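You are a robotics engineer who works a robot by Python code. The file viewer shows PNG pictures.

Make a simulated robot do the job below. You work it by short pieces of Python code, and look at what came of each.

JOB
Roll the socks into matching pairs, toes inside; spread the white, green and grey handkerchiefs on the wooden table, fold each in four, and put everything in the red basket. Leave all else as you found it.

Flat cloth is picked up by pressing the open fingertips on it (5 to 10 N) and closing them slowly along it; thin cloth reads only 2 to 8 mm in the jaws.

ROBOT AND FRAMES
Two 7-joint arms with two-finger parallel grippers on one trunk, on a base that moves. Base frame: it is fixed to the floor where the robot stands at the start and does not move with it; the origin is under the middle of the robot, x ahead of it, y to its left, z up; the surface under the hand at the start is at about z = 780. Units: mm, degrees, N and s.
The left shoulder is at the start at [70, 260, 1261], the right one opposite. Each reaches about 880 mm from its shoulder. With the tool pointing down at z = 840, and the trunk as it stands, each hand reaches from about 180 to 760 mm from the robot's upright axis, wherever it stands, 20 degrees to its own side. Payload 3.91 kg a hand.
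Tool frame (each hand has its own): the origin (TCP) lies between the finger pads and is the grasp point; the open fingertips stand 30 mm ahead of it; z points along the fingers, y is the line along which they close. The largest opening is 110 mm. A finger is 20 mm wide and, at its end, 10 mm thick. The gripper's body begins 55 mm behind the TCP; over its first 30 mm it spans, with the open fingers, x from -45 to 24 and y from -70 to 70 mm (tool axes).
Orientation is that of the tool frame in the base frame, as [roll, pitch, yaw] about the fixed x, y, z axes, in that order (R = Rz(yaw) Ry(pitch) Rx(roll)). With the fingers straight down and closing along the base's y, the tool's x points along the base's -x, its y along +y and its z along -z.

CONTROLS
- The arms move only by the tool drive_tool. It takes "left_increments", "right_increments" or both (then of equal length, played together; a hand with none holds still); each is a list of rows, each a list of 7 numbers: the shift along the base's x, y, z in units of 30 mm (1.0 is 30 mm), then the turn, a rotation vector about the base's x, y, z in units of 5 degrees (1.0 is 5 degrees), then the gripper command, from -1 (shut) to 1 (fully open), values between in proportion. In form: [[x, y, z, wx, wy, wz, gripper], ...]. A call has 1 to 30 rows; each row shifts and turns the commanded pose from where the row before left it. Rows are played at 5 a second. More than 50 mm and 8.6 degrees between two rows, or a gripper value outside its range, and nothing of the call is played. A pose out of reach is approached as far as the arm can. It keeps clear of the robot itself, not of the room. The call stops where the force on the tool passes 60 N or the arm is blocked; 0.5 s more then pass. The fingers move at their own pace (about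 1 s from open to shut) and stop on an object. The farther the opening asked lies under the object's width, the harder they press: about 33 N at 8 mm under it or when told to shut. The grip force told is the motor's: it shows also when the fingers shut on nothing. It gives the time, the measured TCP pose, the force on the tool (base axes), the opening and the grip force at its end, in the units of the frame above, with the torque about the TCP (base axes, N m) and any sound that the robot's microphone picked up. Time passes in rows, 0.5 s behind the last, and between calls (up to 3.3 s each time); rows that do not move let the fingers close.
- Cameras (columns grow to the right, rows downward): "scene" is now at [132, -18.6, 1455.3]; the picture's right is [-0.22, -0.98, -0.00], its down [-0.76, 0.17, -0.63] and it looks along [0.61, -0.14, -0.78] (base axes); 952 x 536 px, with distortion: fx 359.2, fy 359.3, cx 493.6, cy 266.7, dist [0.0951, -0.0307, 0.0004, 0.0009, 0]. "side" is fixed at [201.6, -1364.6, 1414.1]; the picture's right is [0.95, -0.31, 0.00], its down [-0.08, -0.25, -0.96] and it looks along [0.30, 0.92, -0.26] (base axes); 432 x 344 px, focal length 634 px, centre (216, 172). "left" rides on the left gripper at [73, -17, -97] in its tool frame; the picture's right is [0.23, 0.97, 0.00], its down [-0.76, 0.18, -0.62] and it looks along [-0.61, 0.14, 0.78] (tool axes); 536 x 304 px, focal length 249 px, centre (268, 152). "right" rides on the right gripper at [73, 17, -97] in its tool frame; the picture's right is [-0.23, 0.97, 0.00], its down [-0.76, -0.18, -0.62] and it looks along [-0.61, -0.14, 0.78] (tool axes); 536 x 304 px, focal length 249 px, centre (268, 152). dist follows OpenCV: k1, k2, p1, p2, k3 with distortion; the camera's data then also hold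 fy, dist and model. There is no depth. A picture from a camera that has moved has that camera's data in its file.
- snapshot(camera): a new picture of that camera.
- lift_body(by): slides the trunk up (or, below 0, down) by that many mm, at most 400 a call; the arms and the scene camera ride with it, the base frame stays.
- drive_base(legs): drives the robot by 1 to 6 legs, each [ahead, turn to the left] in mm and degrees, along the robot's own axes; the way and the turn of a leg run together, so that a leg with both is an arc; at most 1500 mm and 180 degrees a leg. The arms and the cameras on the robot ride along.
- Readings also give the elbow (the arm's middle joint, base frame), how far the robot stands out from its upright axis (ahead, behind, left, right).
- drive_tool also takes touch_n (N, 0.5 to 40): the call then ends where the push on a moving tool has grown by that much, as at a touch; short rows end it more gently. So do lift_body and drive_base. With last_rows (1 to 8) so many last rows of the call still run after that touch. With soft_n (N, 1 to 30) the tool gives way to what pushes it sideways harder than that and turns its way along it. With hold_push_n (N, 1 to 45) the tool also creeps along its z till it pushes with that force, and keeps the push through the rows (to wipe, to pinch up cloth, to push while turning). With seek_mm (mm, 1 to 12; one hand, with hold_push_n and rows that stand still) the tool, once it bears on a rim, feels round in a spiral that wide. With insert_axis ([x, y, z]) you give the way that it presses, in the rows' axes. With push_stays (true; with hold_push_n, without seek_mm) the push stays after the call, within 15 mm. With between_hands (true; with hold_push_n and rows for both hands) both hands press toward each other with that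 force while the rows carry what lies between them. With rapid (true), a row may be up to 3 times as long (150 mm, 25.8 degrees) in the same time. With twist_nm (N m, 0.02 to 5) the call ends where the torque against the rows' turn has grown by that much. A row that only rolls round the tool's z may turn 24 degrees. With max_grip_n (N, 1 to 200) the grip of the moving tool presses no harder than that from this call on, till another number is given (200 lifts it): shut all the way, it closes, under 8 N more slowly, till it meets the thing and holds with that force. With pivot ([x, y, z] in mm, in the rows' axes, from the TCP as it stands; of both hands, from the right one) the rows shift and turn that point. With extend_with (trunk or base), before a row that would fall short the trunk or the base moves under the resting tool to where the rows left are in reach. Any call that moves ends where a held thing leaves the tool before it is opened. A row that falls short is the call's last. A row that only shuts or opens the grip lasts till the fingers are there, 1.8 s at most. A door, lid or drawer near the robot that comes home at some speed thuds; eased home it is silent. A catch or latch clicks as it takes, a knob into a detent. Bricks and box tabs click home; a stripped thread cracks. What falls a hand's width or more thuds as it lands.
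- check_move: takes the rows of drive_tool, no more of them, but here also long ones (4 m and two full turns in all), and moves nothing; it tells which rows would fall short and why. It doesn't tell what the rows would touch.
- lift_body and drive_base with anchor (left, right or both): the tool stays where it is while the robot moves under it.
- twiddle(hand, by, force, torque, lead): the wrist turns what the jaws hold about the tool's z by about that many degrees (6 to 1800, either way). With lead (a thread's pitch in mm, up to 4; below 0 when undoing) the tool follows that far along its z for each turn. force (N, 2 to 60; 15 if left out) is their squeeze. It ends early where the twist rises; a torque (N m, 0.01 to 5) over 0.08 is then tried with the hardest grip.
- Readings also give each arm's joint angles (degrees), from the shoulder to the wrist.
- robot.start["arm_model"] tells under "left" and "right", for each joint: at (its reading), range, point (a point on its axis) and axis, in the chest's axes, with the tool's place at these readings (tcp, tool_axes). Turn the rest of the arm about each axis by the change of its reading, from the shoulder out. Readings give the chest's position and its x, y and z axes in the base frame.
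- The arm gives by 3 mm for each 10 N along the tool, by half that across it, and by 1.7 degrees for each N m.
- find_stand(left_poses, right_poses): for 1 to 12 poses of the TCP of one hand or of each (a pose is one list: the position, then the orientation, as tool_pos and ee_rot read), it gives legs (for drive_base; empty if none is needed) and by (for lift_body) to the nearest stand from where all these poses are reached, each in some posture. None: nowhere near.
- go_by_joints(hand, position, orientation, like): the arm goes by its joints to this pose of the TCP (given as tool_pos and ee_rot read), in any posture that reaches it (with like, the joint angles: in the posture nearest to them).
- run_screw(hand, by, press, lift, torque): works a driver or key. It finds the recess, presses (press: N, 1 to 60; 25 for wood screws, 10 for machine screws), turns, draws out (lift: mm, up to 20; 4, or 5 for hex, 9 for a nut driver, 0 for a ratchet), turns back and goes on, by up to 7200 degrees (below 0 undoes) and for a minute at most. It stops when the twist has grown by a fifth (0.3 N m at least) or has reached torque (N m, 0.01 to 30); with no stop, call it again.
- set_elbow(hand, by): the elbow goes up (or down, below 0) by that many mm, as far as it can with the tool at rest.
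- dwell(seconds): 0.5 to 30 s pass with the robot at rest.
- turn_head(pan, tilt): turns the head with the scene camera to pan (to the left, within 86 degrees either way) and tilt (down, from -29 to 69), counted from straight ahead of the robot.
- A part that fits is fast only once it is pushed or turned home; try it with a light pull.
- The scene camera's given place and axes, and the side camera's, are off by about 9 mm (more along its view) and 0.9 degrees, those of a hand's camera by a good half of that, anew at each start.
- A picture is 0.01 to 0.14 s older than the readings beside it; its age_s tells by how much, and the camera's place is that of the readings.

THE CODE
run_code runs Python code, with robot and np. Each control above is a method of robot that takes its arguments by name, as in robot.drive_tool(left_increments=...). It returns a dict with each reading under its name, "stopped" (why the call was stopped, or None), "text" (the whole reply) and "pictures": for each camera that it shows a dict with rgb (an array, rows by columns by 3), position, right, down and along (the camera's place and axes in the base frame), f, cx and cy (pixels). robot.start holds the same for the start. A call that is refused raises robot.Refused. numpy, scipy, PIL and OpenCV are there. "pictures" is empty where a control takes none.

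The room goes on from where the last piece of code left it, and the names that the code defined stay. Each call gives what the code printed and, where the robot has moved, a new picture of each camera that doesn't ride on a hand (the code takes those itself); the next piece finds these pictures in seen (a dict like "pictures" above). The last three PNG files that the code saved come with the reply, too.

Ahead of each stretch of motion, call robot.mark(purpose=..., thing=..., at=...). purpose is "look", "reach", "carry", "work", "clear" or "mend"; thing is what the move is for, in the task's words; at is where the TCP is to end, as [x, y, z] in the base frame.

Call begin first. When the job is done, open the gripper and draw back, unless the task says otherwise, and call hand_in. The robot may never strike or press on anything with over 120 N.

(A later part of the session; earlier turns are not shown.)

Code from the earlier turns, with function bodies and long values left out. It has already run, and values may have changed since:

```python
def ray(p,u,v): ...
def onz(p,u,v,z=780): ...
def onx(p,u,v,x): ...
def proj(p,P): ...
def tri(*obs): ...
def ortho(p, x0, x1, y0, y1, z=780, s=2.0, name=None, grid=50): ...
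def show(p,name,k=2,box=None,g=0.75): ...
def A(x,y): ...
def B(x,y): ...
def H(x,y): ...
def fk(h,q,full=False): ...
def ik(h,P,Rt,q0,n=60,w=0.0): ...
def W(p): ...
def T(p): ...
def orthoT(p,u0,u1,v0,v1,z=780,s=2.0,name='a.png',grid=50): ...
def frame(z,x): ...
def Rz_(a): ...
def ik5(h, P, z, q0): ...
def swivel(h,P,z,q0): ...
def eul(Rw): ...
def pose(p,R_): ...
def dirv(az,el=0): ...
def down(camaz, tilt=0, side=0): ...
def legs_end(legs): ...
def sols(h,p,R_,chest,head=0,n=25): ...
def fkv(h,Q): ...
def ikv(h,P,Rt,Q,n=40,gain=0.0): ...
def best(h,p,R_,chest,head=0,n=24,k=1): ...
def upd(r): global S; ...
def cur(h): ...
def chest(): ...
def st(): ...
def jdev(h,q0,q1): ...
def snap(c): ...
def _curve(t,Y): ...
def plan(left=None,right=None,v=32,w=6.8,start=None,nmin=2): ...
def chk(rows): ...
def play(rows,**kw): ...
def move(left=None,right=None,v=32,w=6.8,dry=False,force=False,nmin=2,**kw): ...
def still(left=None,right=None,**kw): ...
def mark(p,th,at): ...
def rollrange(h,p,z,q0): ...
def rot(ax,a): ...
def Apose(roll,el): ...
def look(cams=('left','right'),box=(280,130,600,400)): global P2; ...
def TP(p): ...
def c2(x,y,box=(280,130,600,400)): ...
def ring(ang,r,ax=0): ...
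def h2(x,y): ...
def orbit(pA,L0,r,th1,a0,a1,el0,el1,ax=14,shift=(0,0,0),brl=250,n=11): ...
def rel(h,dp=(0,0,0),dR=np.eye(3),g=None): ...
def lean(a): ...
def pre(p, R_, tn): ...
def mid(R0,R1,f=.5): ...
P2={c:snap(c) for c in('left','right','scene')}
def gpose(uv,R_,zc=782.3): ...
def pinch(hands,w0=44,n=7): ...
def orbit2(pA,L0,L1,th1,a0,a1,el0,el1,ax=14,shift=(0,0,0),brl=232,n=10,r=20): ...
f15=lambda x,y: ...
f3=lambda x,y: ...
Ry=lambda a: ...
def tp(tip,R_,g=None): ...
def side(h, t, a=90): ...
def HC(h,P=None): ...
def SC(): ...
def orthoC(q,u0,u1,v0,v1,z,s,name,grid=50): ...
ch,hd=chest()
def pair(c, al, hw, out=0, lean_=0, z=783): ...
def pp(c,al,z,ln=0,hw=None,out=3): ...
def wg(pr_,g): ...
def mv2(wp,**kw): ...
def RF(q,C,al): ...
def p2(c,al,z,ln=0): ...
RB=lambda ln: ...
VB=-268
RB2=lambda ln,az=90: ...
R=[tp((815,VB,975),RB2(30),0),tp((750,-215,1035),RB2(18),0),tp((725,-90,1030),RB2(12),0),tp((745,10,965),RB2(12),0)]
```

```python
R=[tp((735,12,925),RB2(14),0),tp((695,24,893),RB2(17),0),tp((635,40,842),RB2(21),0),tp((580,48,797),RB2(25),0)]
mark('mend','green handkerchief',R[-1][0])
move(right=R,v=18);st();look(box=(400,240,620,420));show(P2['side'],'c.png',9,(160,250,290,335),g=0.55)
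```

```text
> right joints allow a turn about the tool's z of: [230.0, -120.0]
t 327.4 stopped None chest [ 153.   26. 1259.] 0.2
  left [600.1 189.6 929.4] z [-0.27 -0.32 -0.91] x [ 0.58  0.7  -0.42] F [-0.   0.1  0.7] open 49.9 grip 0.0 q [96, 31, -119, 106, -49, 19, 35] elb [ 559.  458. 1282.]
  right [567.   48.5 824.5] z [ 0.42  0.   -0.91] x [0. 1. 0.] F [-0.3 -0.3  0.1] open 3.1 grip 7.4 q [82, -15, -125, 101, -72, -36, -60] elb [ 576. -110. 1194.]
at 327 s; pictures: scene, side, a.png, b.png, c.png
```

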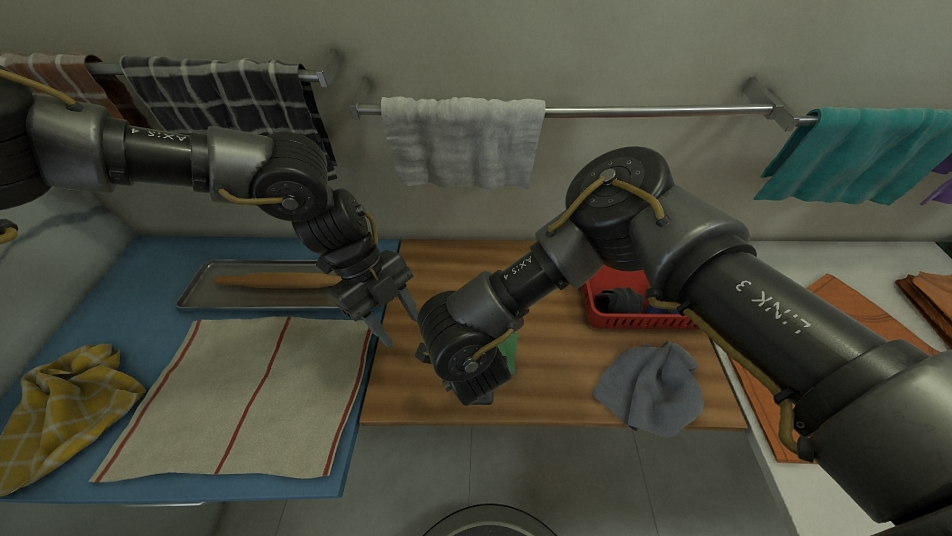

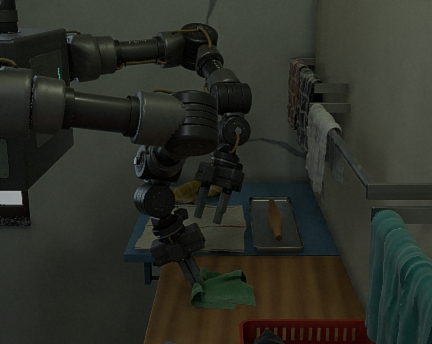

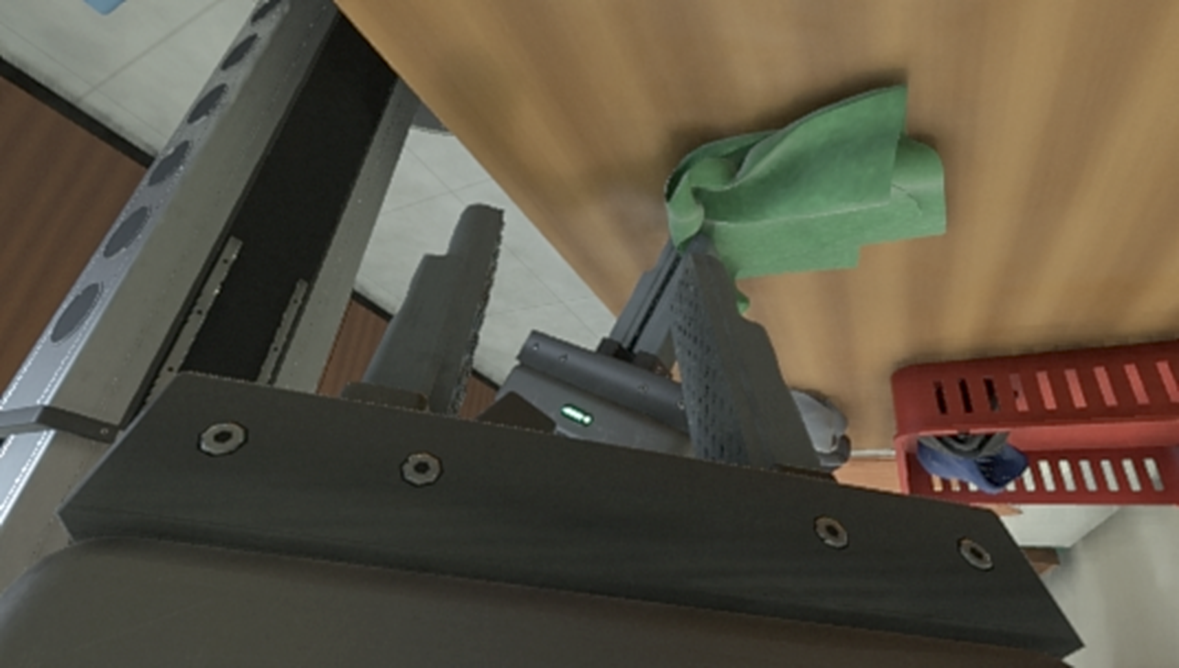

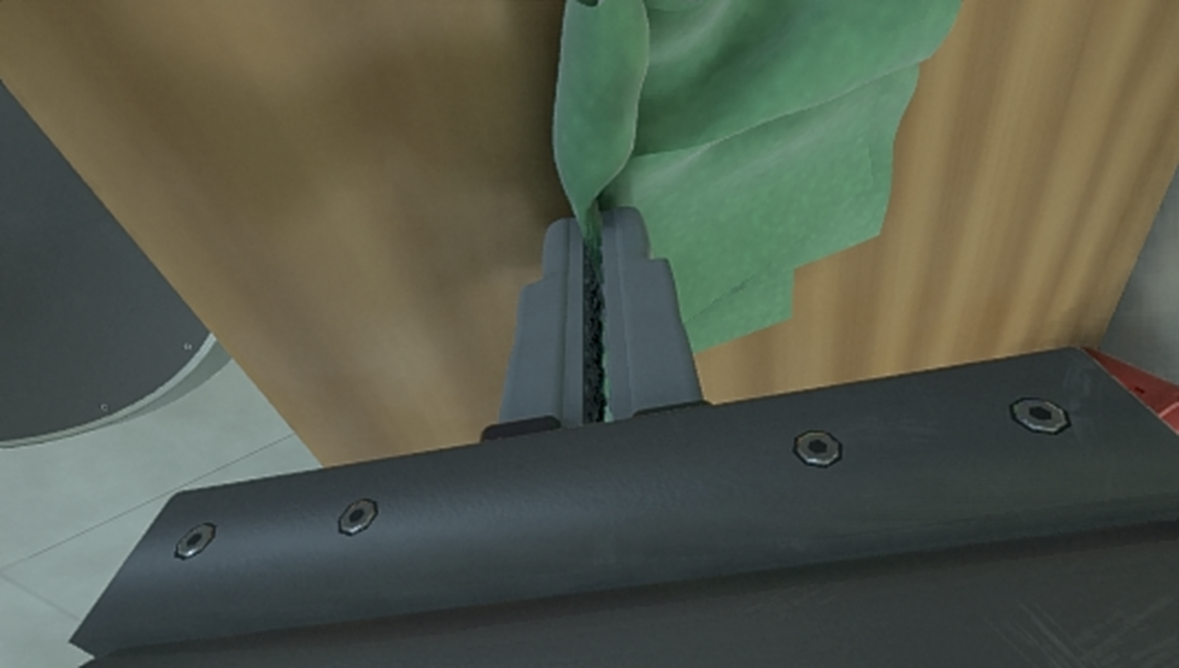

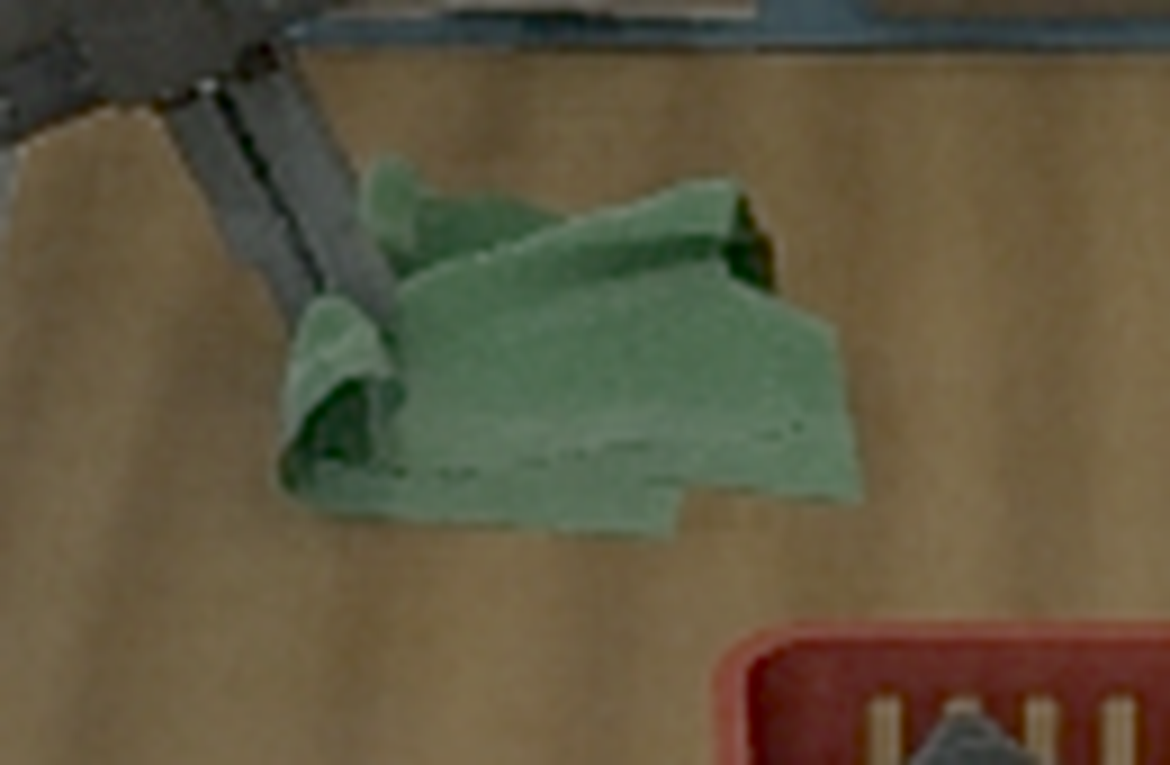

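```python
mark('mend','green handkerchief',(600,-70,900))
R=[tp((576,48,797),RB2(25),12),tp((566,48,799),RB2(24),28),tp((548,46,818),RB2(20),34)]
move(right=R,v=8)
move(right=[tp((555,20,860),RB2(12,70),38),tp((600,-60,885),down(10,0),40)],v=26,w=7.5);st();look(box=(400,240,620,420))
```

```text
> right joints allow a turn about the tool's z of: [230.0, -120.0]
  > right joints allow a turn about the tool's z of: [180.0, -170.0]
t 332.5 stopped None chest [ 153.   26. 1259.] 0.2
  left [600.  189.7 929.5] z [-0.27 -0.32 -0.91] x [ 0.58  0.7  -0.42] F [-0.1  0.7  0.4] open 49.9 grip 0.1 q [96, 31, -119, 106, -50, 19, 35] elb [ 558.  459. 1281.]
  right [599.7 -59.9 914.8] z [-0. -0. -1.] x [ 0.98  0.18 -0.  ] F [-0.4 -0.   0. ] open 41.2 grip 0.1 q [93, 11, -112, 108, -69, -3, -4] elb [ 600. -277. 1269.]
at 333 s; pictures: scene, side, a.png, b.png, c.png
```

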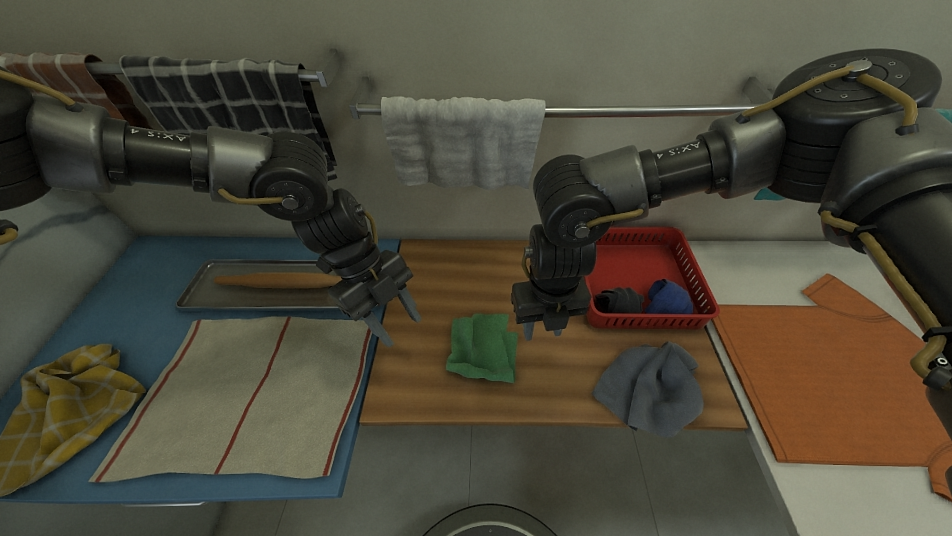

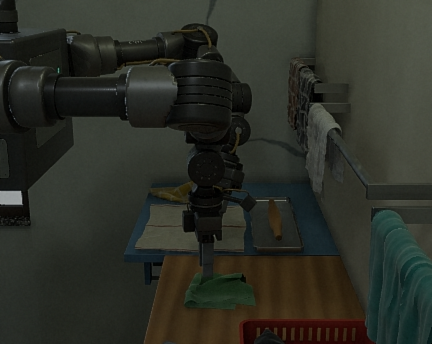

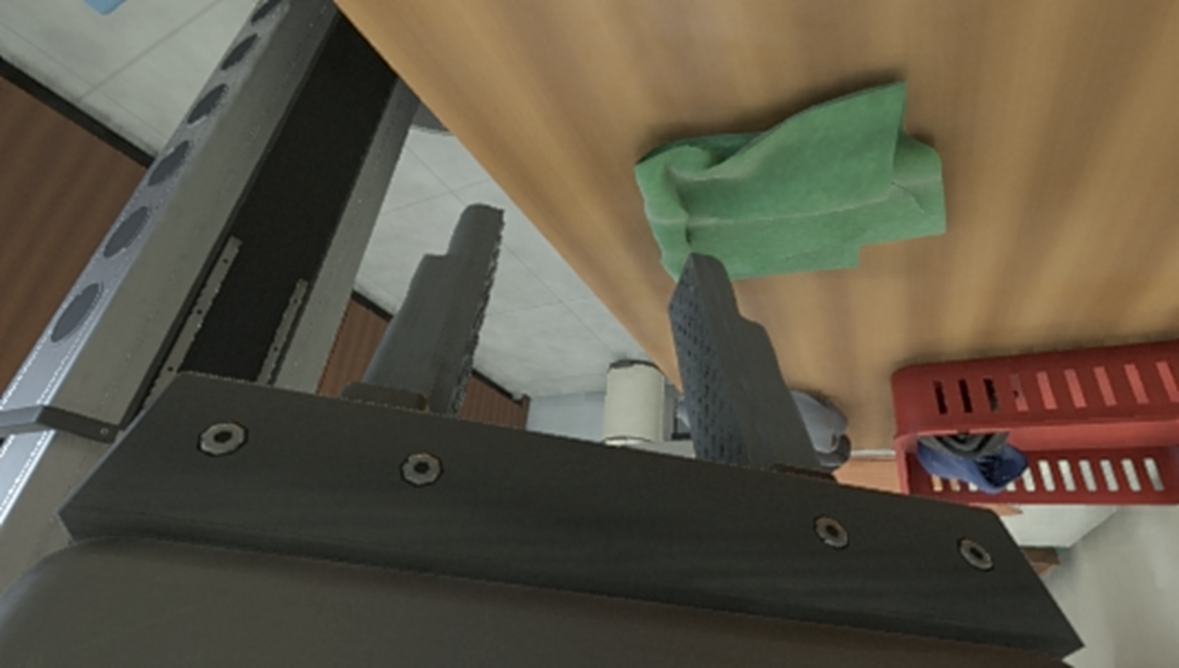

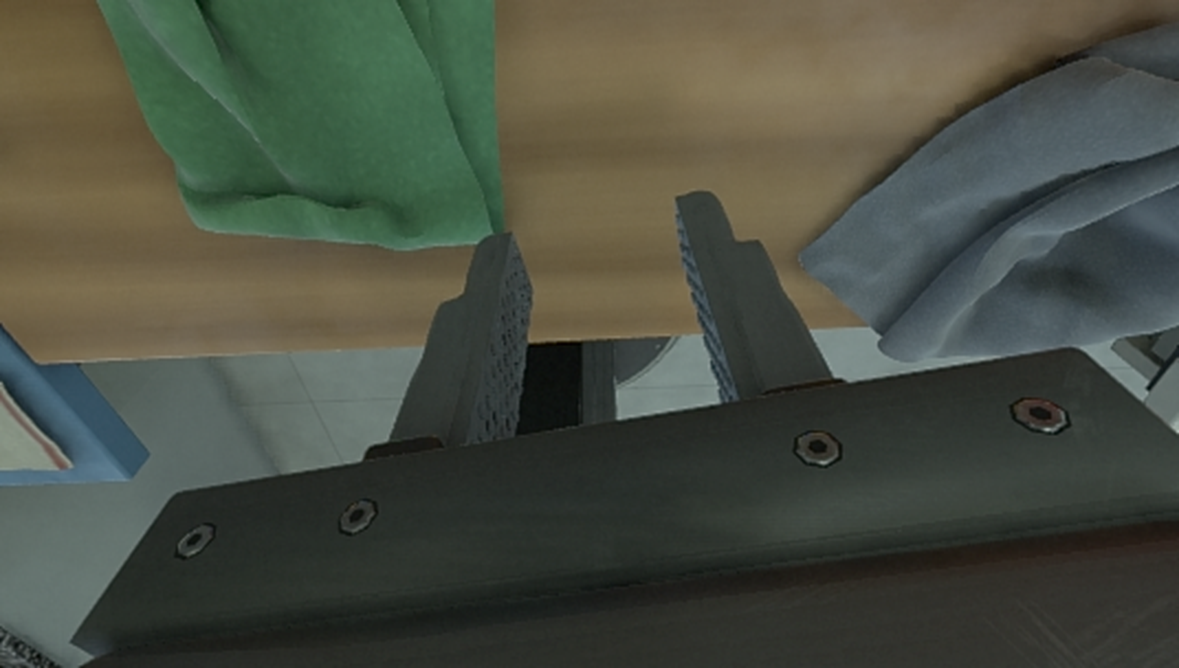

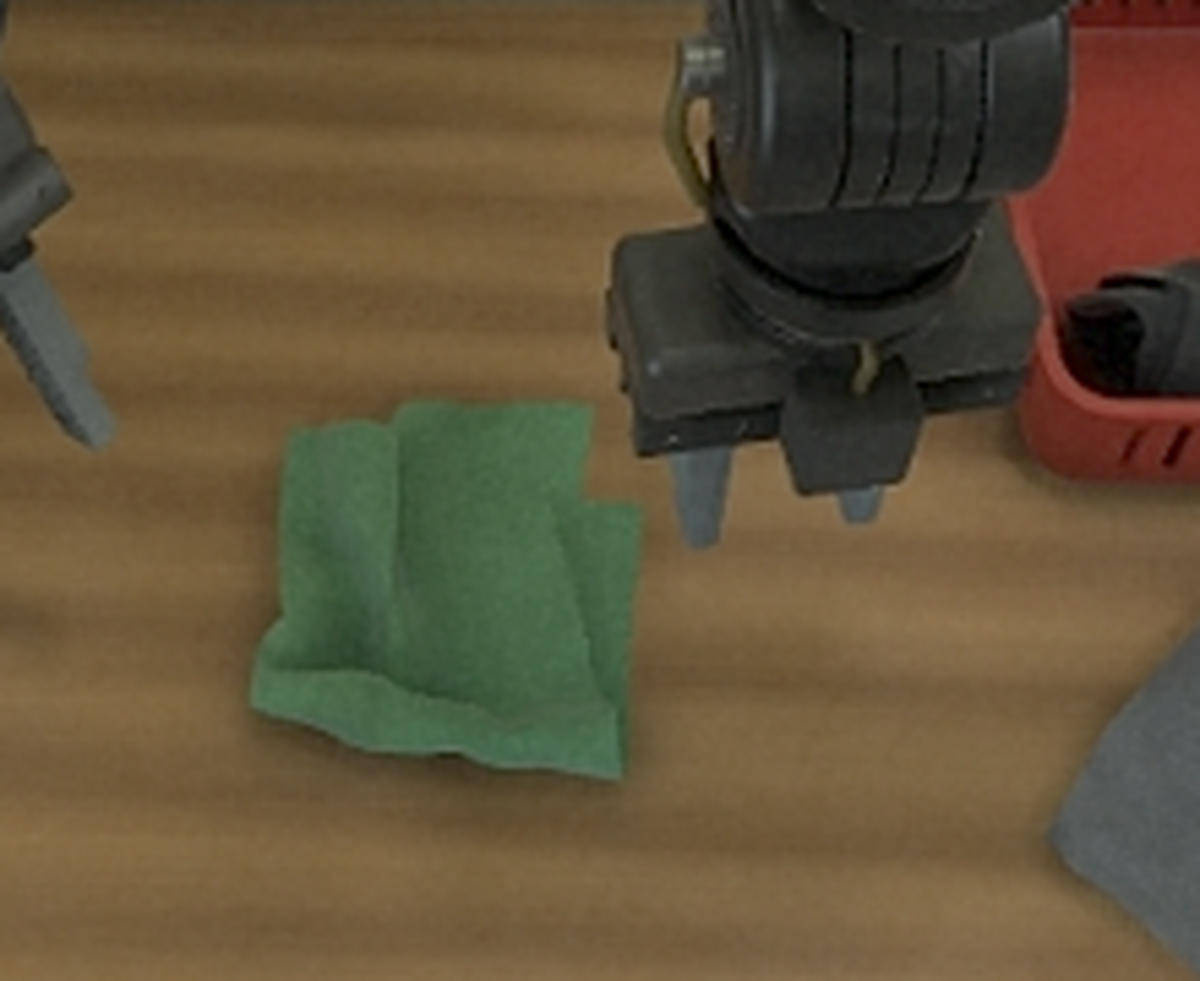

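```python
orthoC(HC('left'),540,730,-40,140,786,5,'a.png',25);show(P2['left'],'b.png',7,(275,25,445,140));show(P2['side'],'c.png',14,(178,262,268,318),g=0.55)
```

```text
at 333 s; pictures: a.png, b.png, c.png
```

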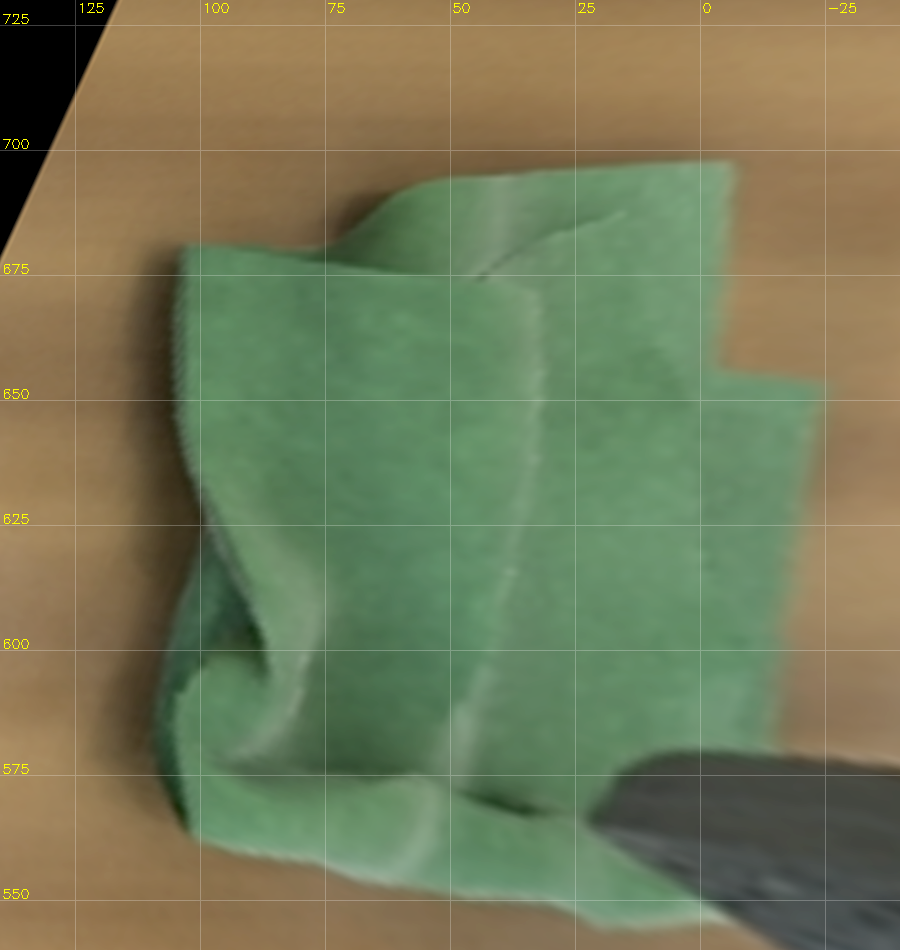

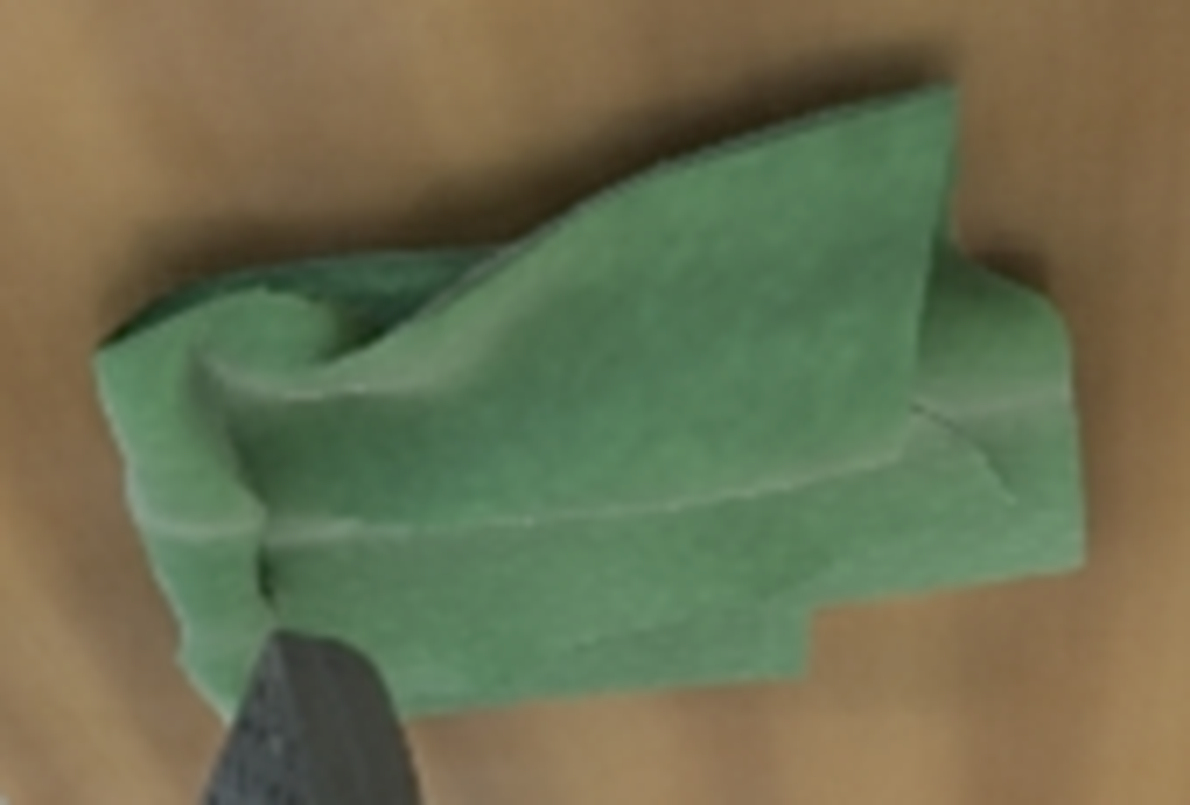

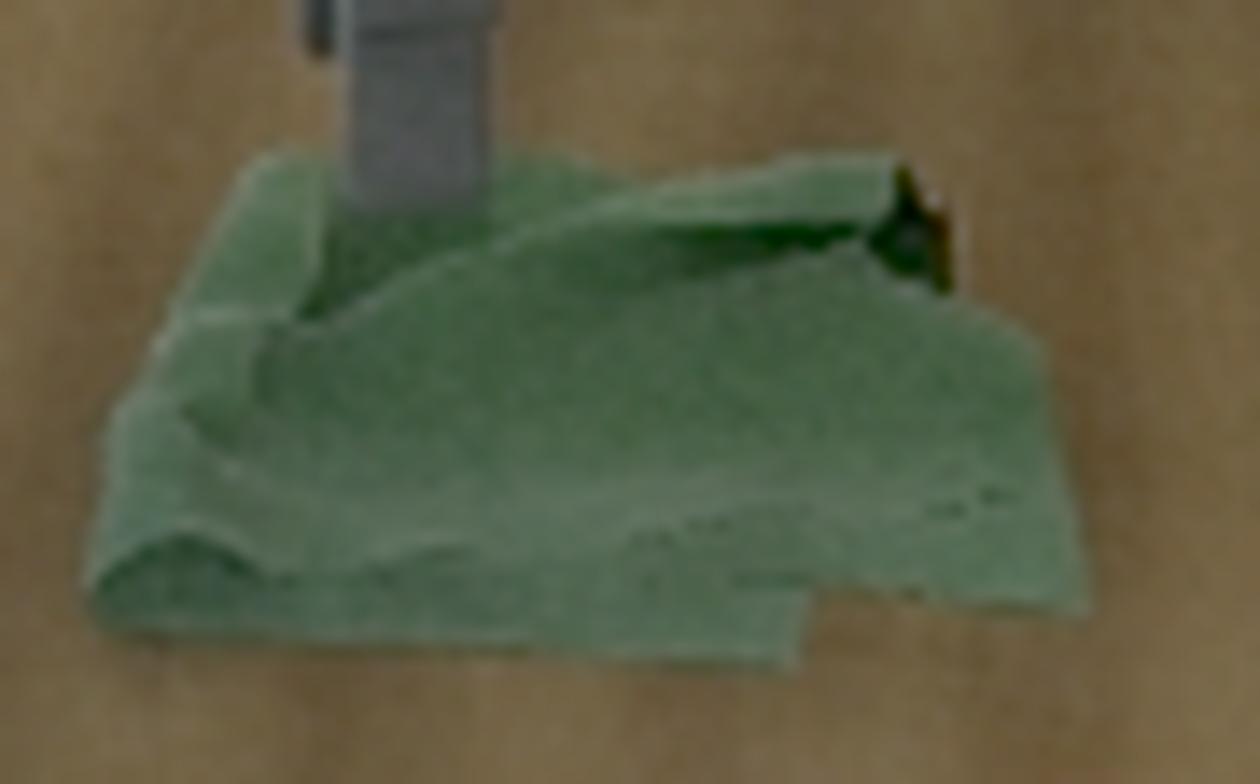

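```python
RA=down(82,0);g=gpose((637,-17),RA)
mark('mend','green handkerchief',g)
move(right=[(g+[0,-3,45],RA,32)],v=26,w=7.5);st();look(box=(400,240,620,420));orthoC(HC('right'),580,720,-70,60,783,7,'a.png',10)
```

```text
> right joints allow a turn about the tool's z of: [260.0, -100.0]
t 335.4 stopped None chest [ 153.   26. 1259.] 0.2
  left [600.1 189.6 929.5] z [-0.27 -0.32 -0.91] x [ 0.58  0.7  -0.42] F [-0.3  0.3  0.7] open 49.9 grip 0.1 q [96, 31, -119, 106, -50, 19, 35] elb [ 558.  459. 1281.]
  right [637.2 -19.7 857.6] z [-0. -0. -1.] x [ 0.15  0.99 -0.  ] F [-0.2 -0.1 -0.3] open 32.2 grip 0.0 q [92, 1, -124, 91, -56, 2, -82] elb [ 602. -211. 1254.]
at 335 s; pictures: scene, side, b.png, c.png, a.png
```

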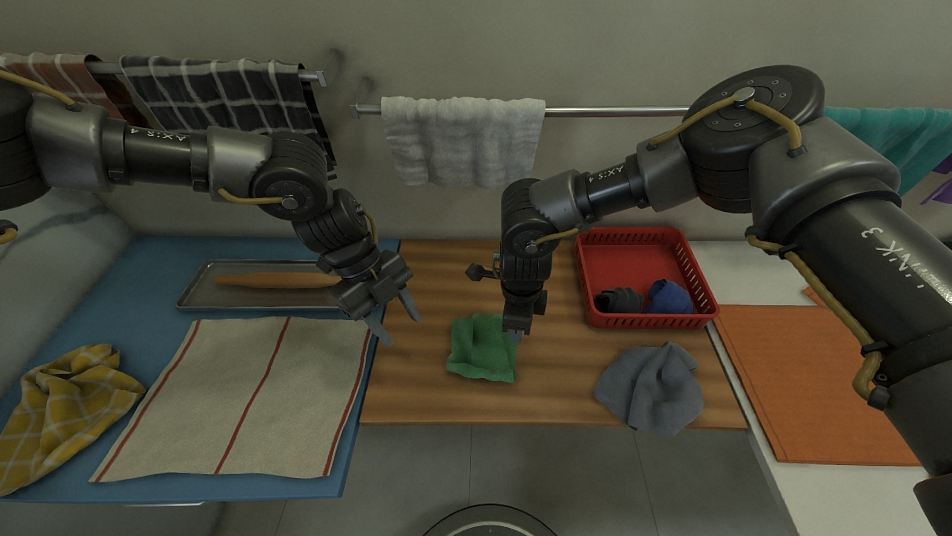

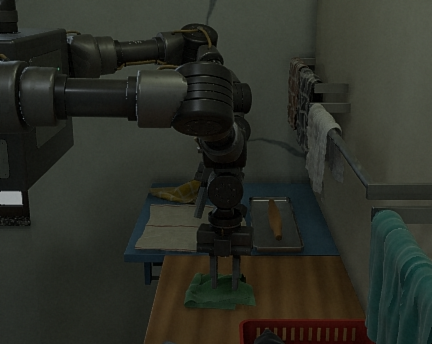

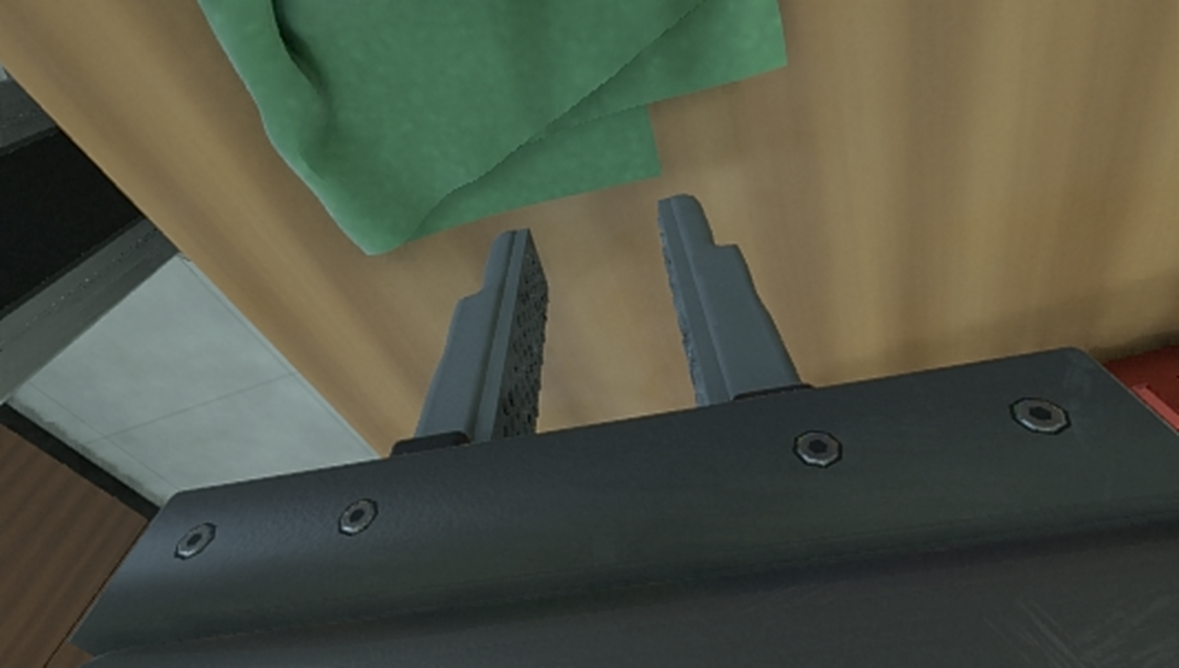

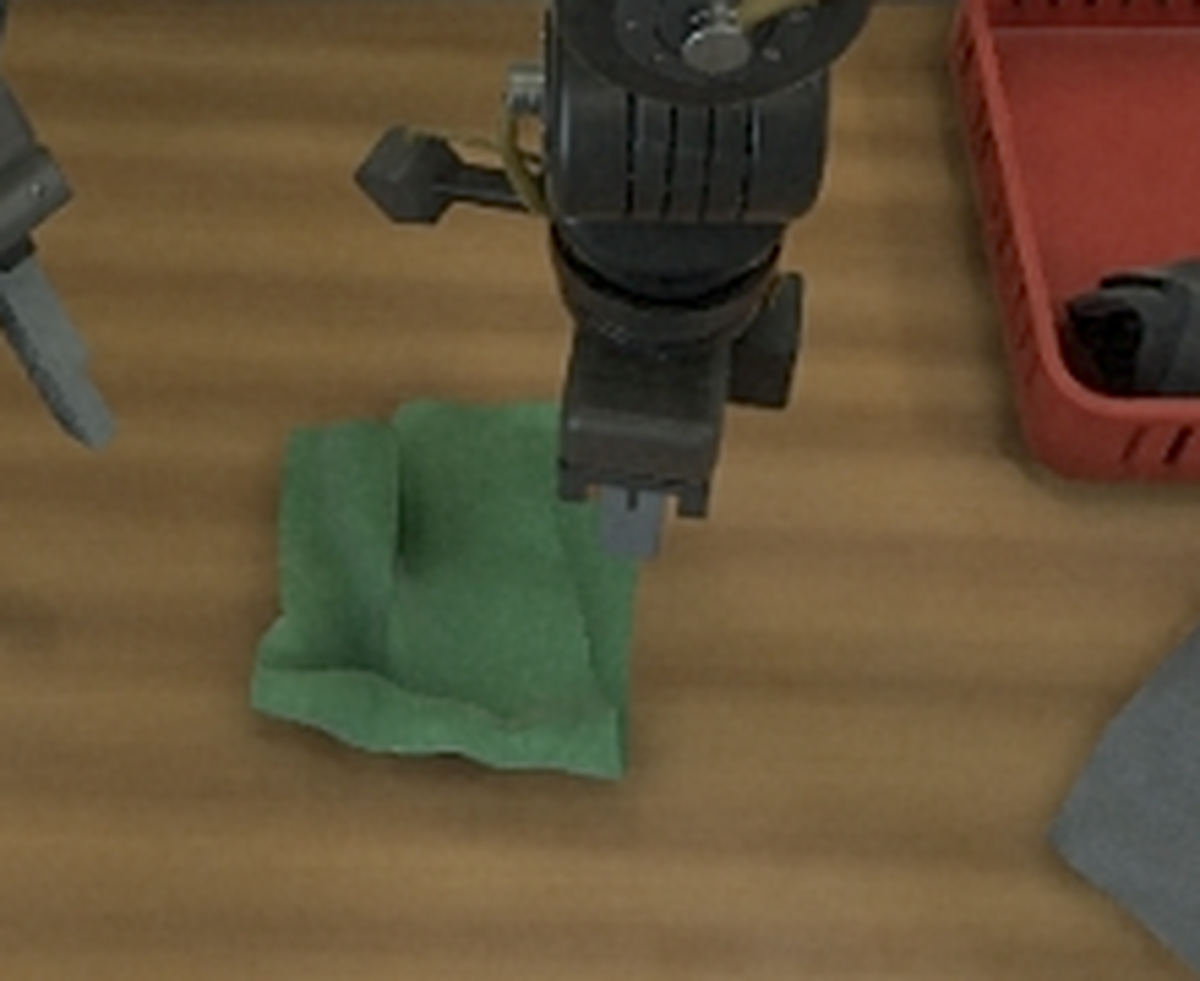

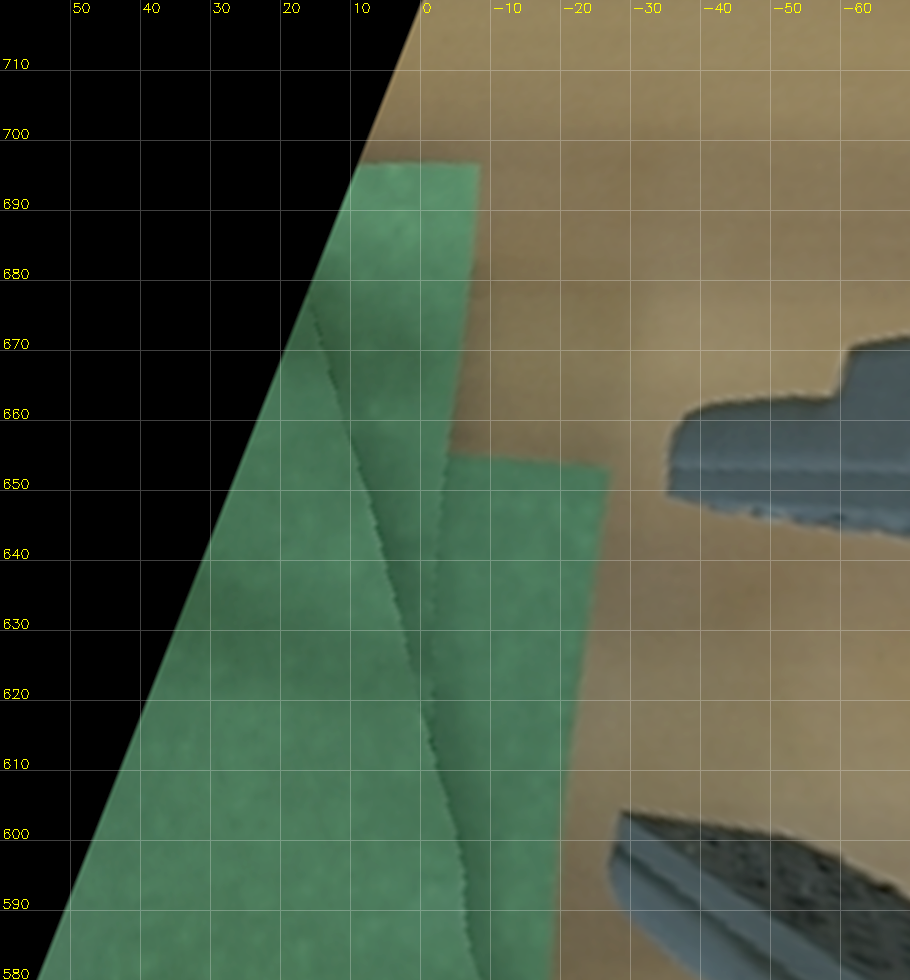

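```python
g=gpose((635,-17),RA)
move(right=[(g+[0,0,0.5],RA,32)],v=16)
pinch(['right'],w0=32,n=7);st();look(box=(400,240,620,420))
```

```text
> right joints allow a turn about the tool's z of: [270.0, -100.0]
  > right joints allow a turn about the tool's z of: [270.0, -100.0]
t 339.2 stopped None chest [ 152.   26. 1259.] 0.2
  left [599.7 189.6 929.6] z [-0.27 -0.32 -0.91] x [ 0.58  0.7  -0.42] F [-0.2  0.3  0.4] open 49.9 grip 0.0 q [96, 31, -119, 106, -50, 19, 35] elb [ 558.  459. 1281.]
  right [634.9 -16.8 811.1] z [ 0. -0. -1.] x [ 0.14  0.99 -0.  ] F [-1.   0.1  8.2] open 1.6 grip 20.5 q [86, -1, -126, 86, -54, -1, -85] elb [ 599. -202. 1217.]
at 339 s; pictures: scene, side, a.png, b.png, c.png
```

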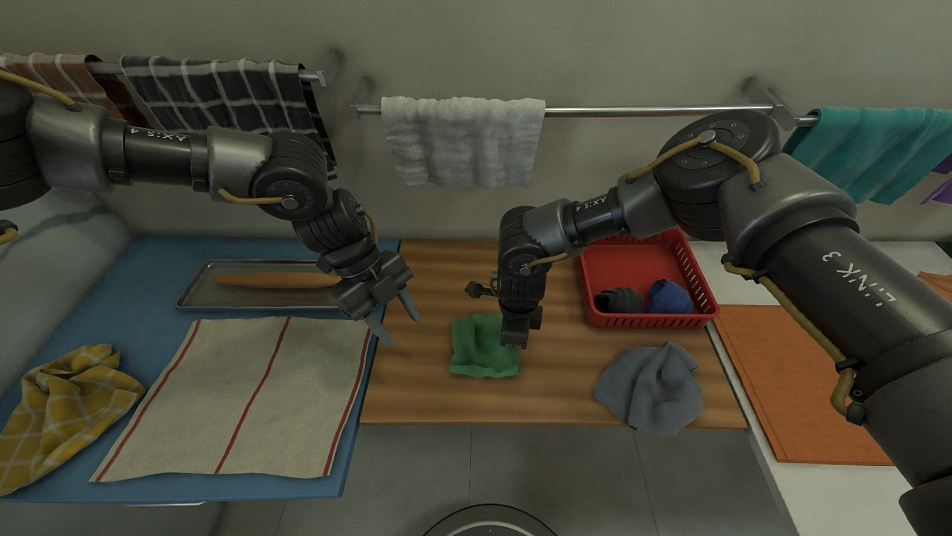

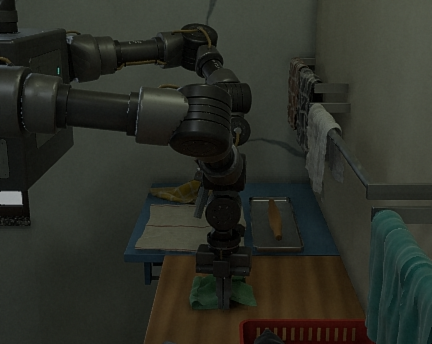

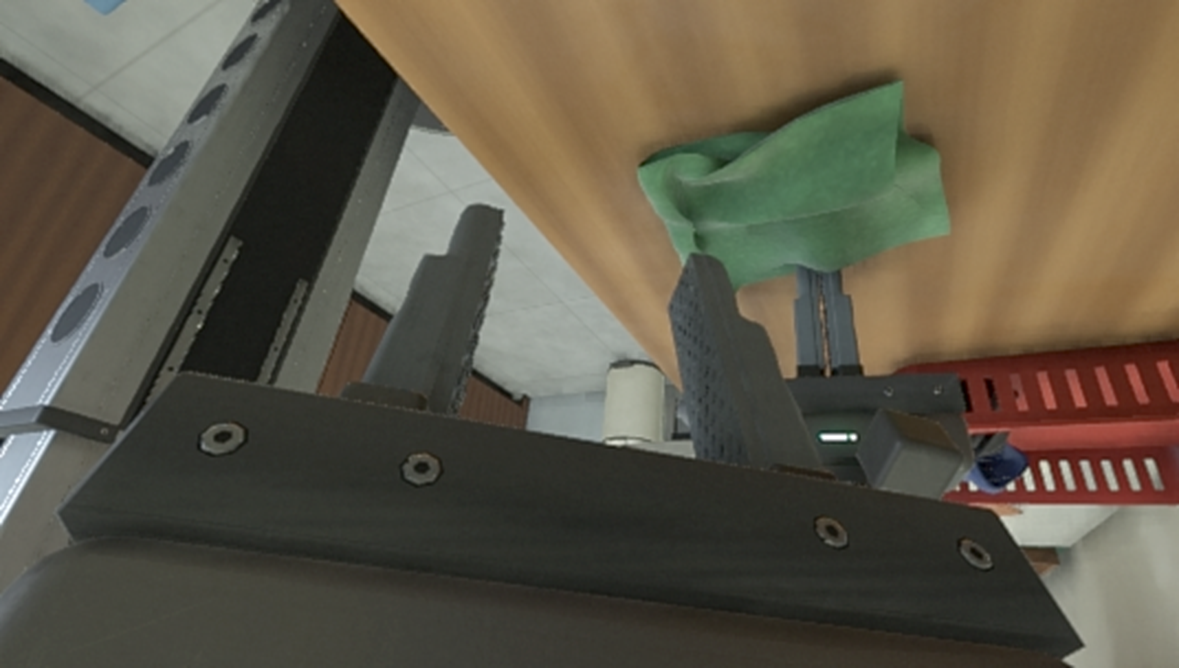

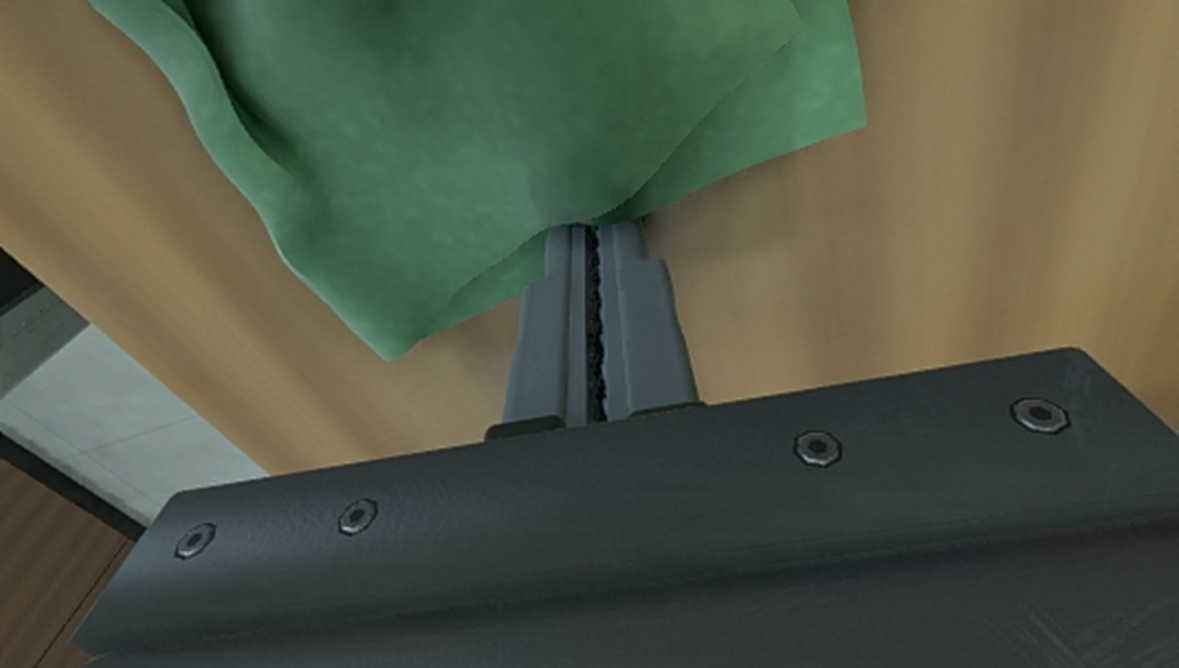

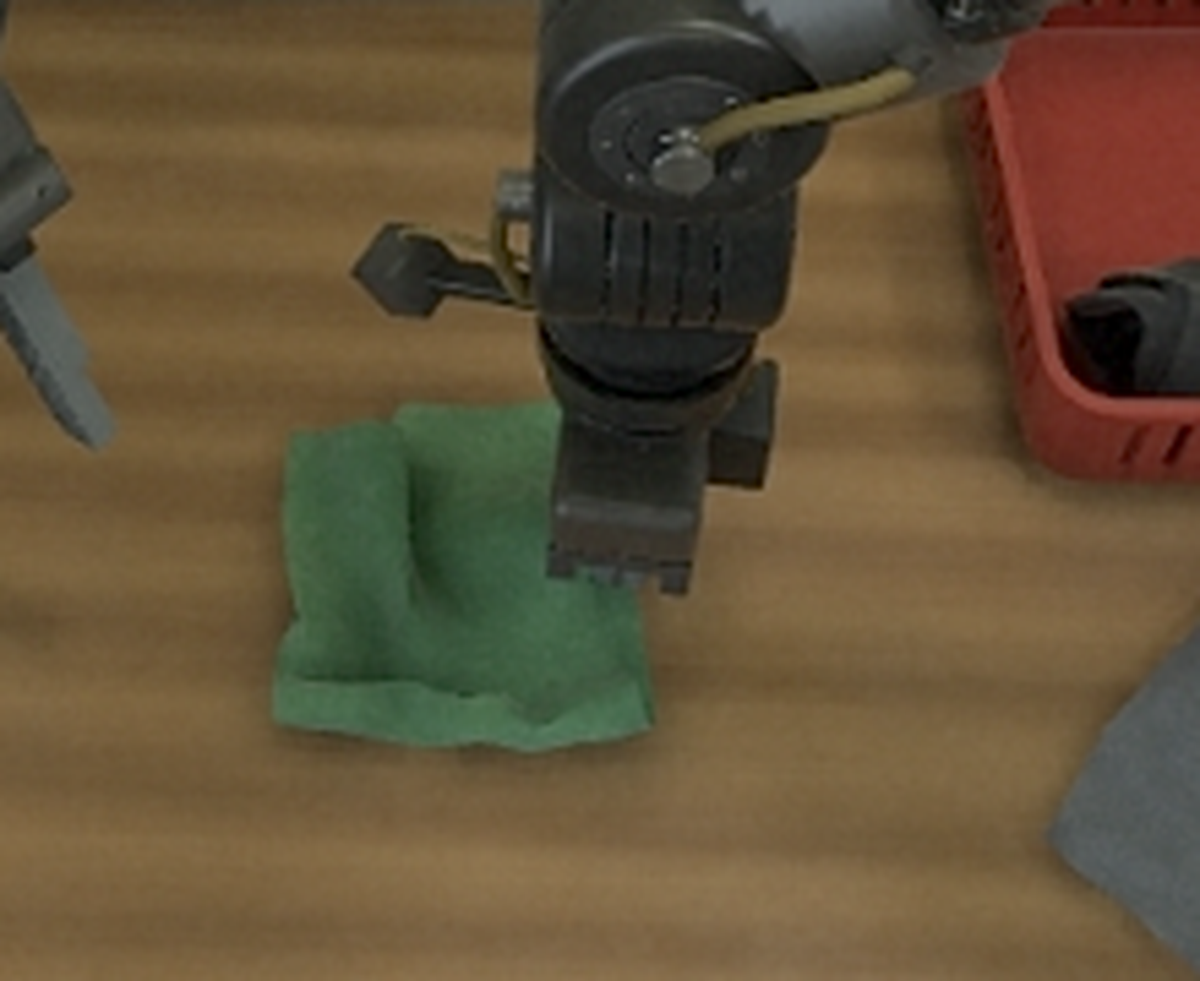

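```python
p0,R0=cur('right');t0=p0+30*R0[:,2]
RS=side('right',50)
R=[tp(t0+[0,0,60],RA,0),tp((630,0,960),mid(RA,RS,.4),0),tp((630,10,1080),mid(RA,RS,.8),0),tp((630,15,1172),RS,0)]
pL0,RL0=cur('left');RLs=down(90,58)
L=[(pL0,RL0,50),(pL0+[5,10,0],mid(RL0,RLs,.35),50),(pL0+[12,20,0],mid(RL0,RLs,.7),50),tp((620,195,915),RLs,50)]
print(best('right',*R[-1][:2],ch,hd),best('left',*L[-1][:2],ch,hd))
mark('mend','green handkerchief',R[-1][0])
move(left=L,right=R,v=30);st();look(box=(380,120,620,400));show(P2['side'],'b.png',5,(150,100,330,335),g=0.55)
```

```text
(28, [103, 37, -88, 116, -42, 17, 4]) (39, [59, 56, -80, 104, -38, 22, 46])
  > left joints allow a turn about the tool's z of: [230.0, -120.0]
  > right joints allow a turn about the tool's z of: [170.0, -180.0]
t 342.9 stopped None chest [ 153.   26. 1259.] 0.2
  left [620.5 220.4 931. ] z [ 0.01 -0.85 -0.53] x [ 0.    0.53 -0.85] F [ 0.  -0.4  0.3] open 49.9 grip 0.0 q [76, 55, -108, 105, -20, 24, 51] elb [ 450.  582. 1193.]
  right [ 630.6   -8.8 1188.2] z [ 0.    0.77 -0.64] x [ 1. -0.  0.] F [-0.8 -0.4 -0.8] open 1.6 grip 20.5 q [99, 36, -82, 116, -47, 16, 3] elb [ 542. -433. 1316.]
at 343 s; pictures: scene, side, a.png, c.png, b.png
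```

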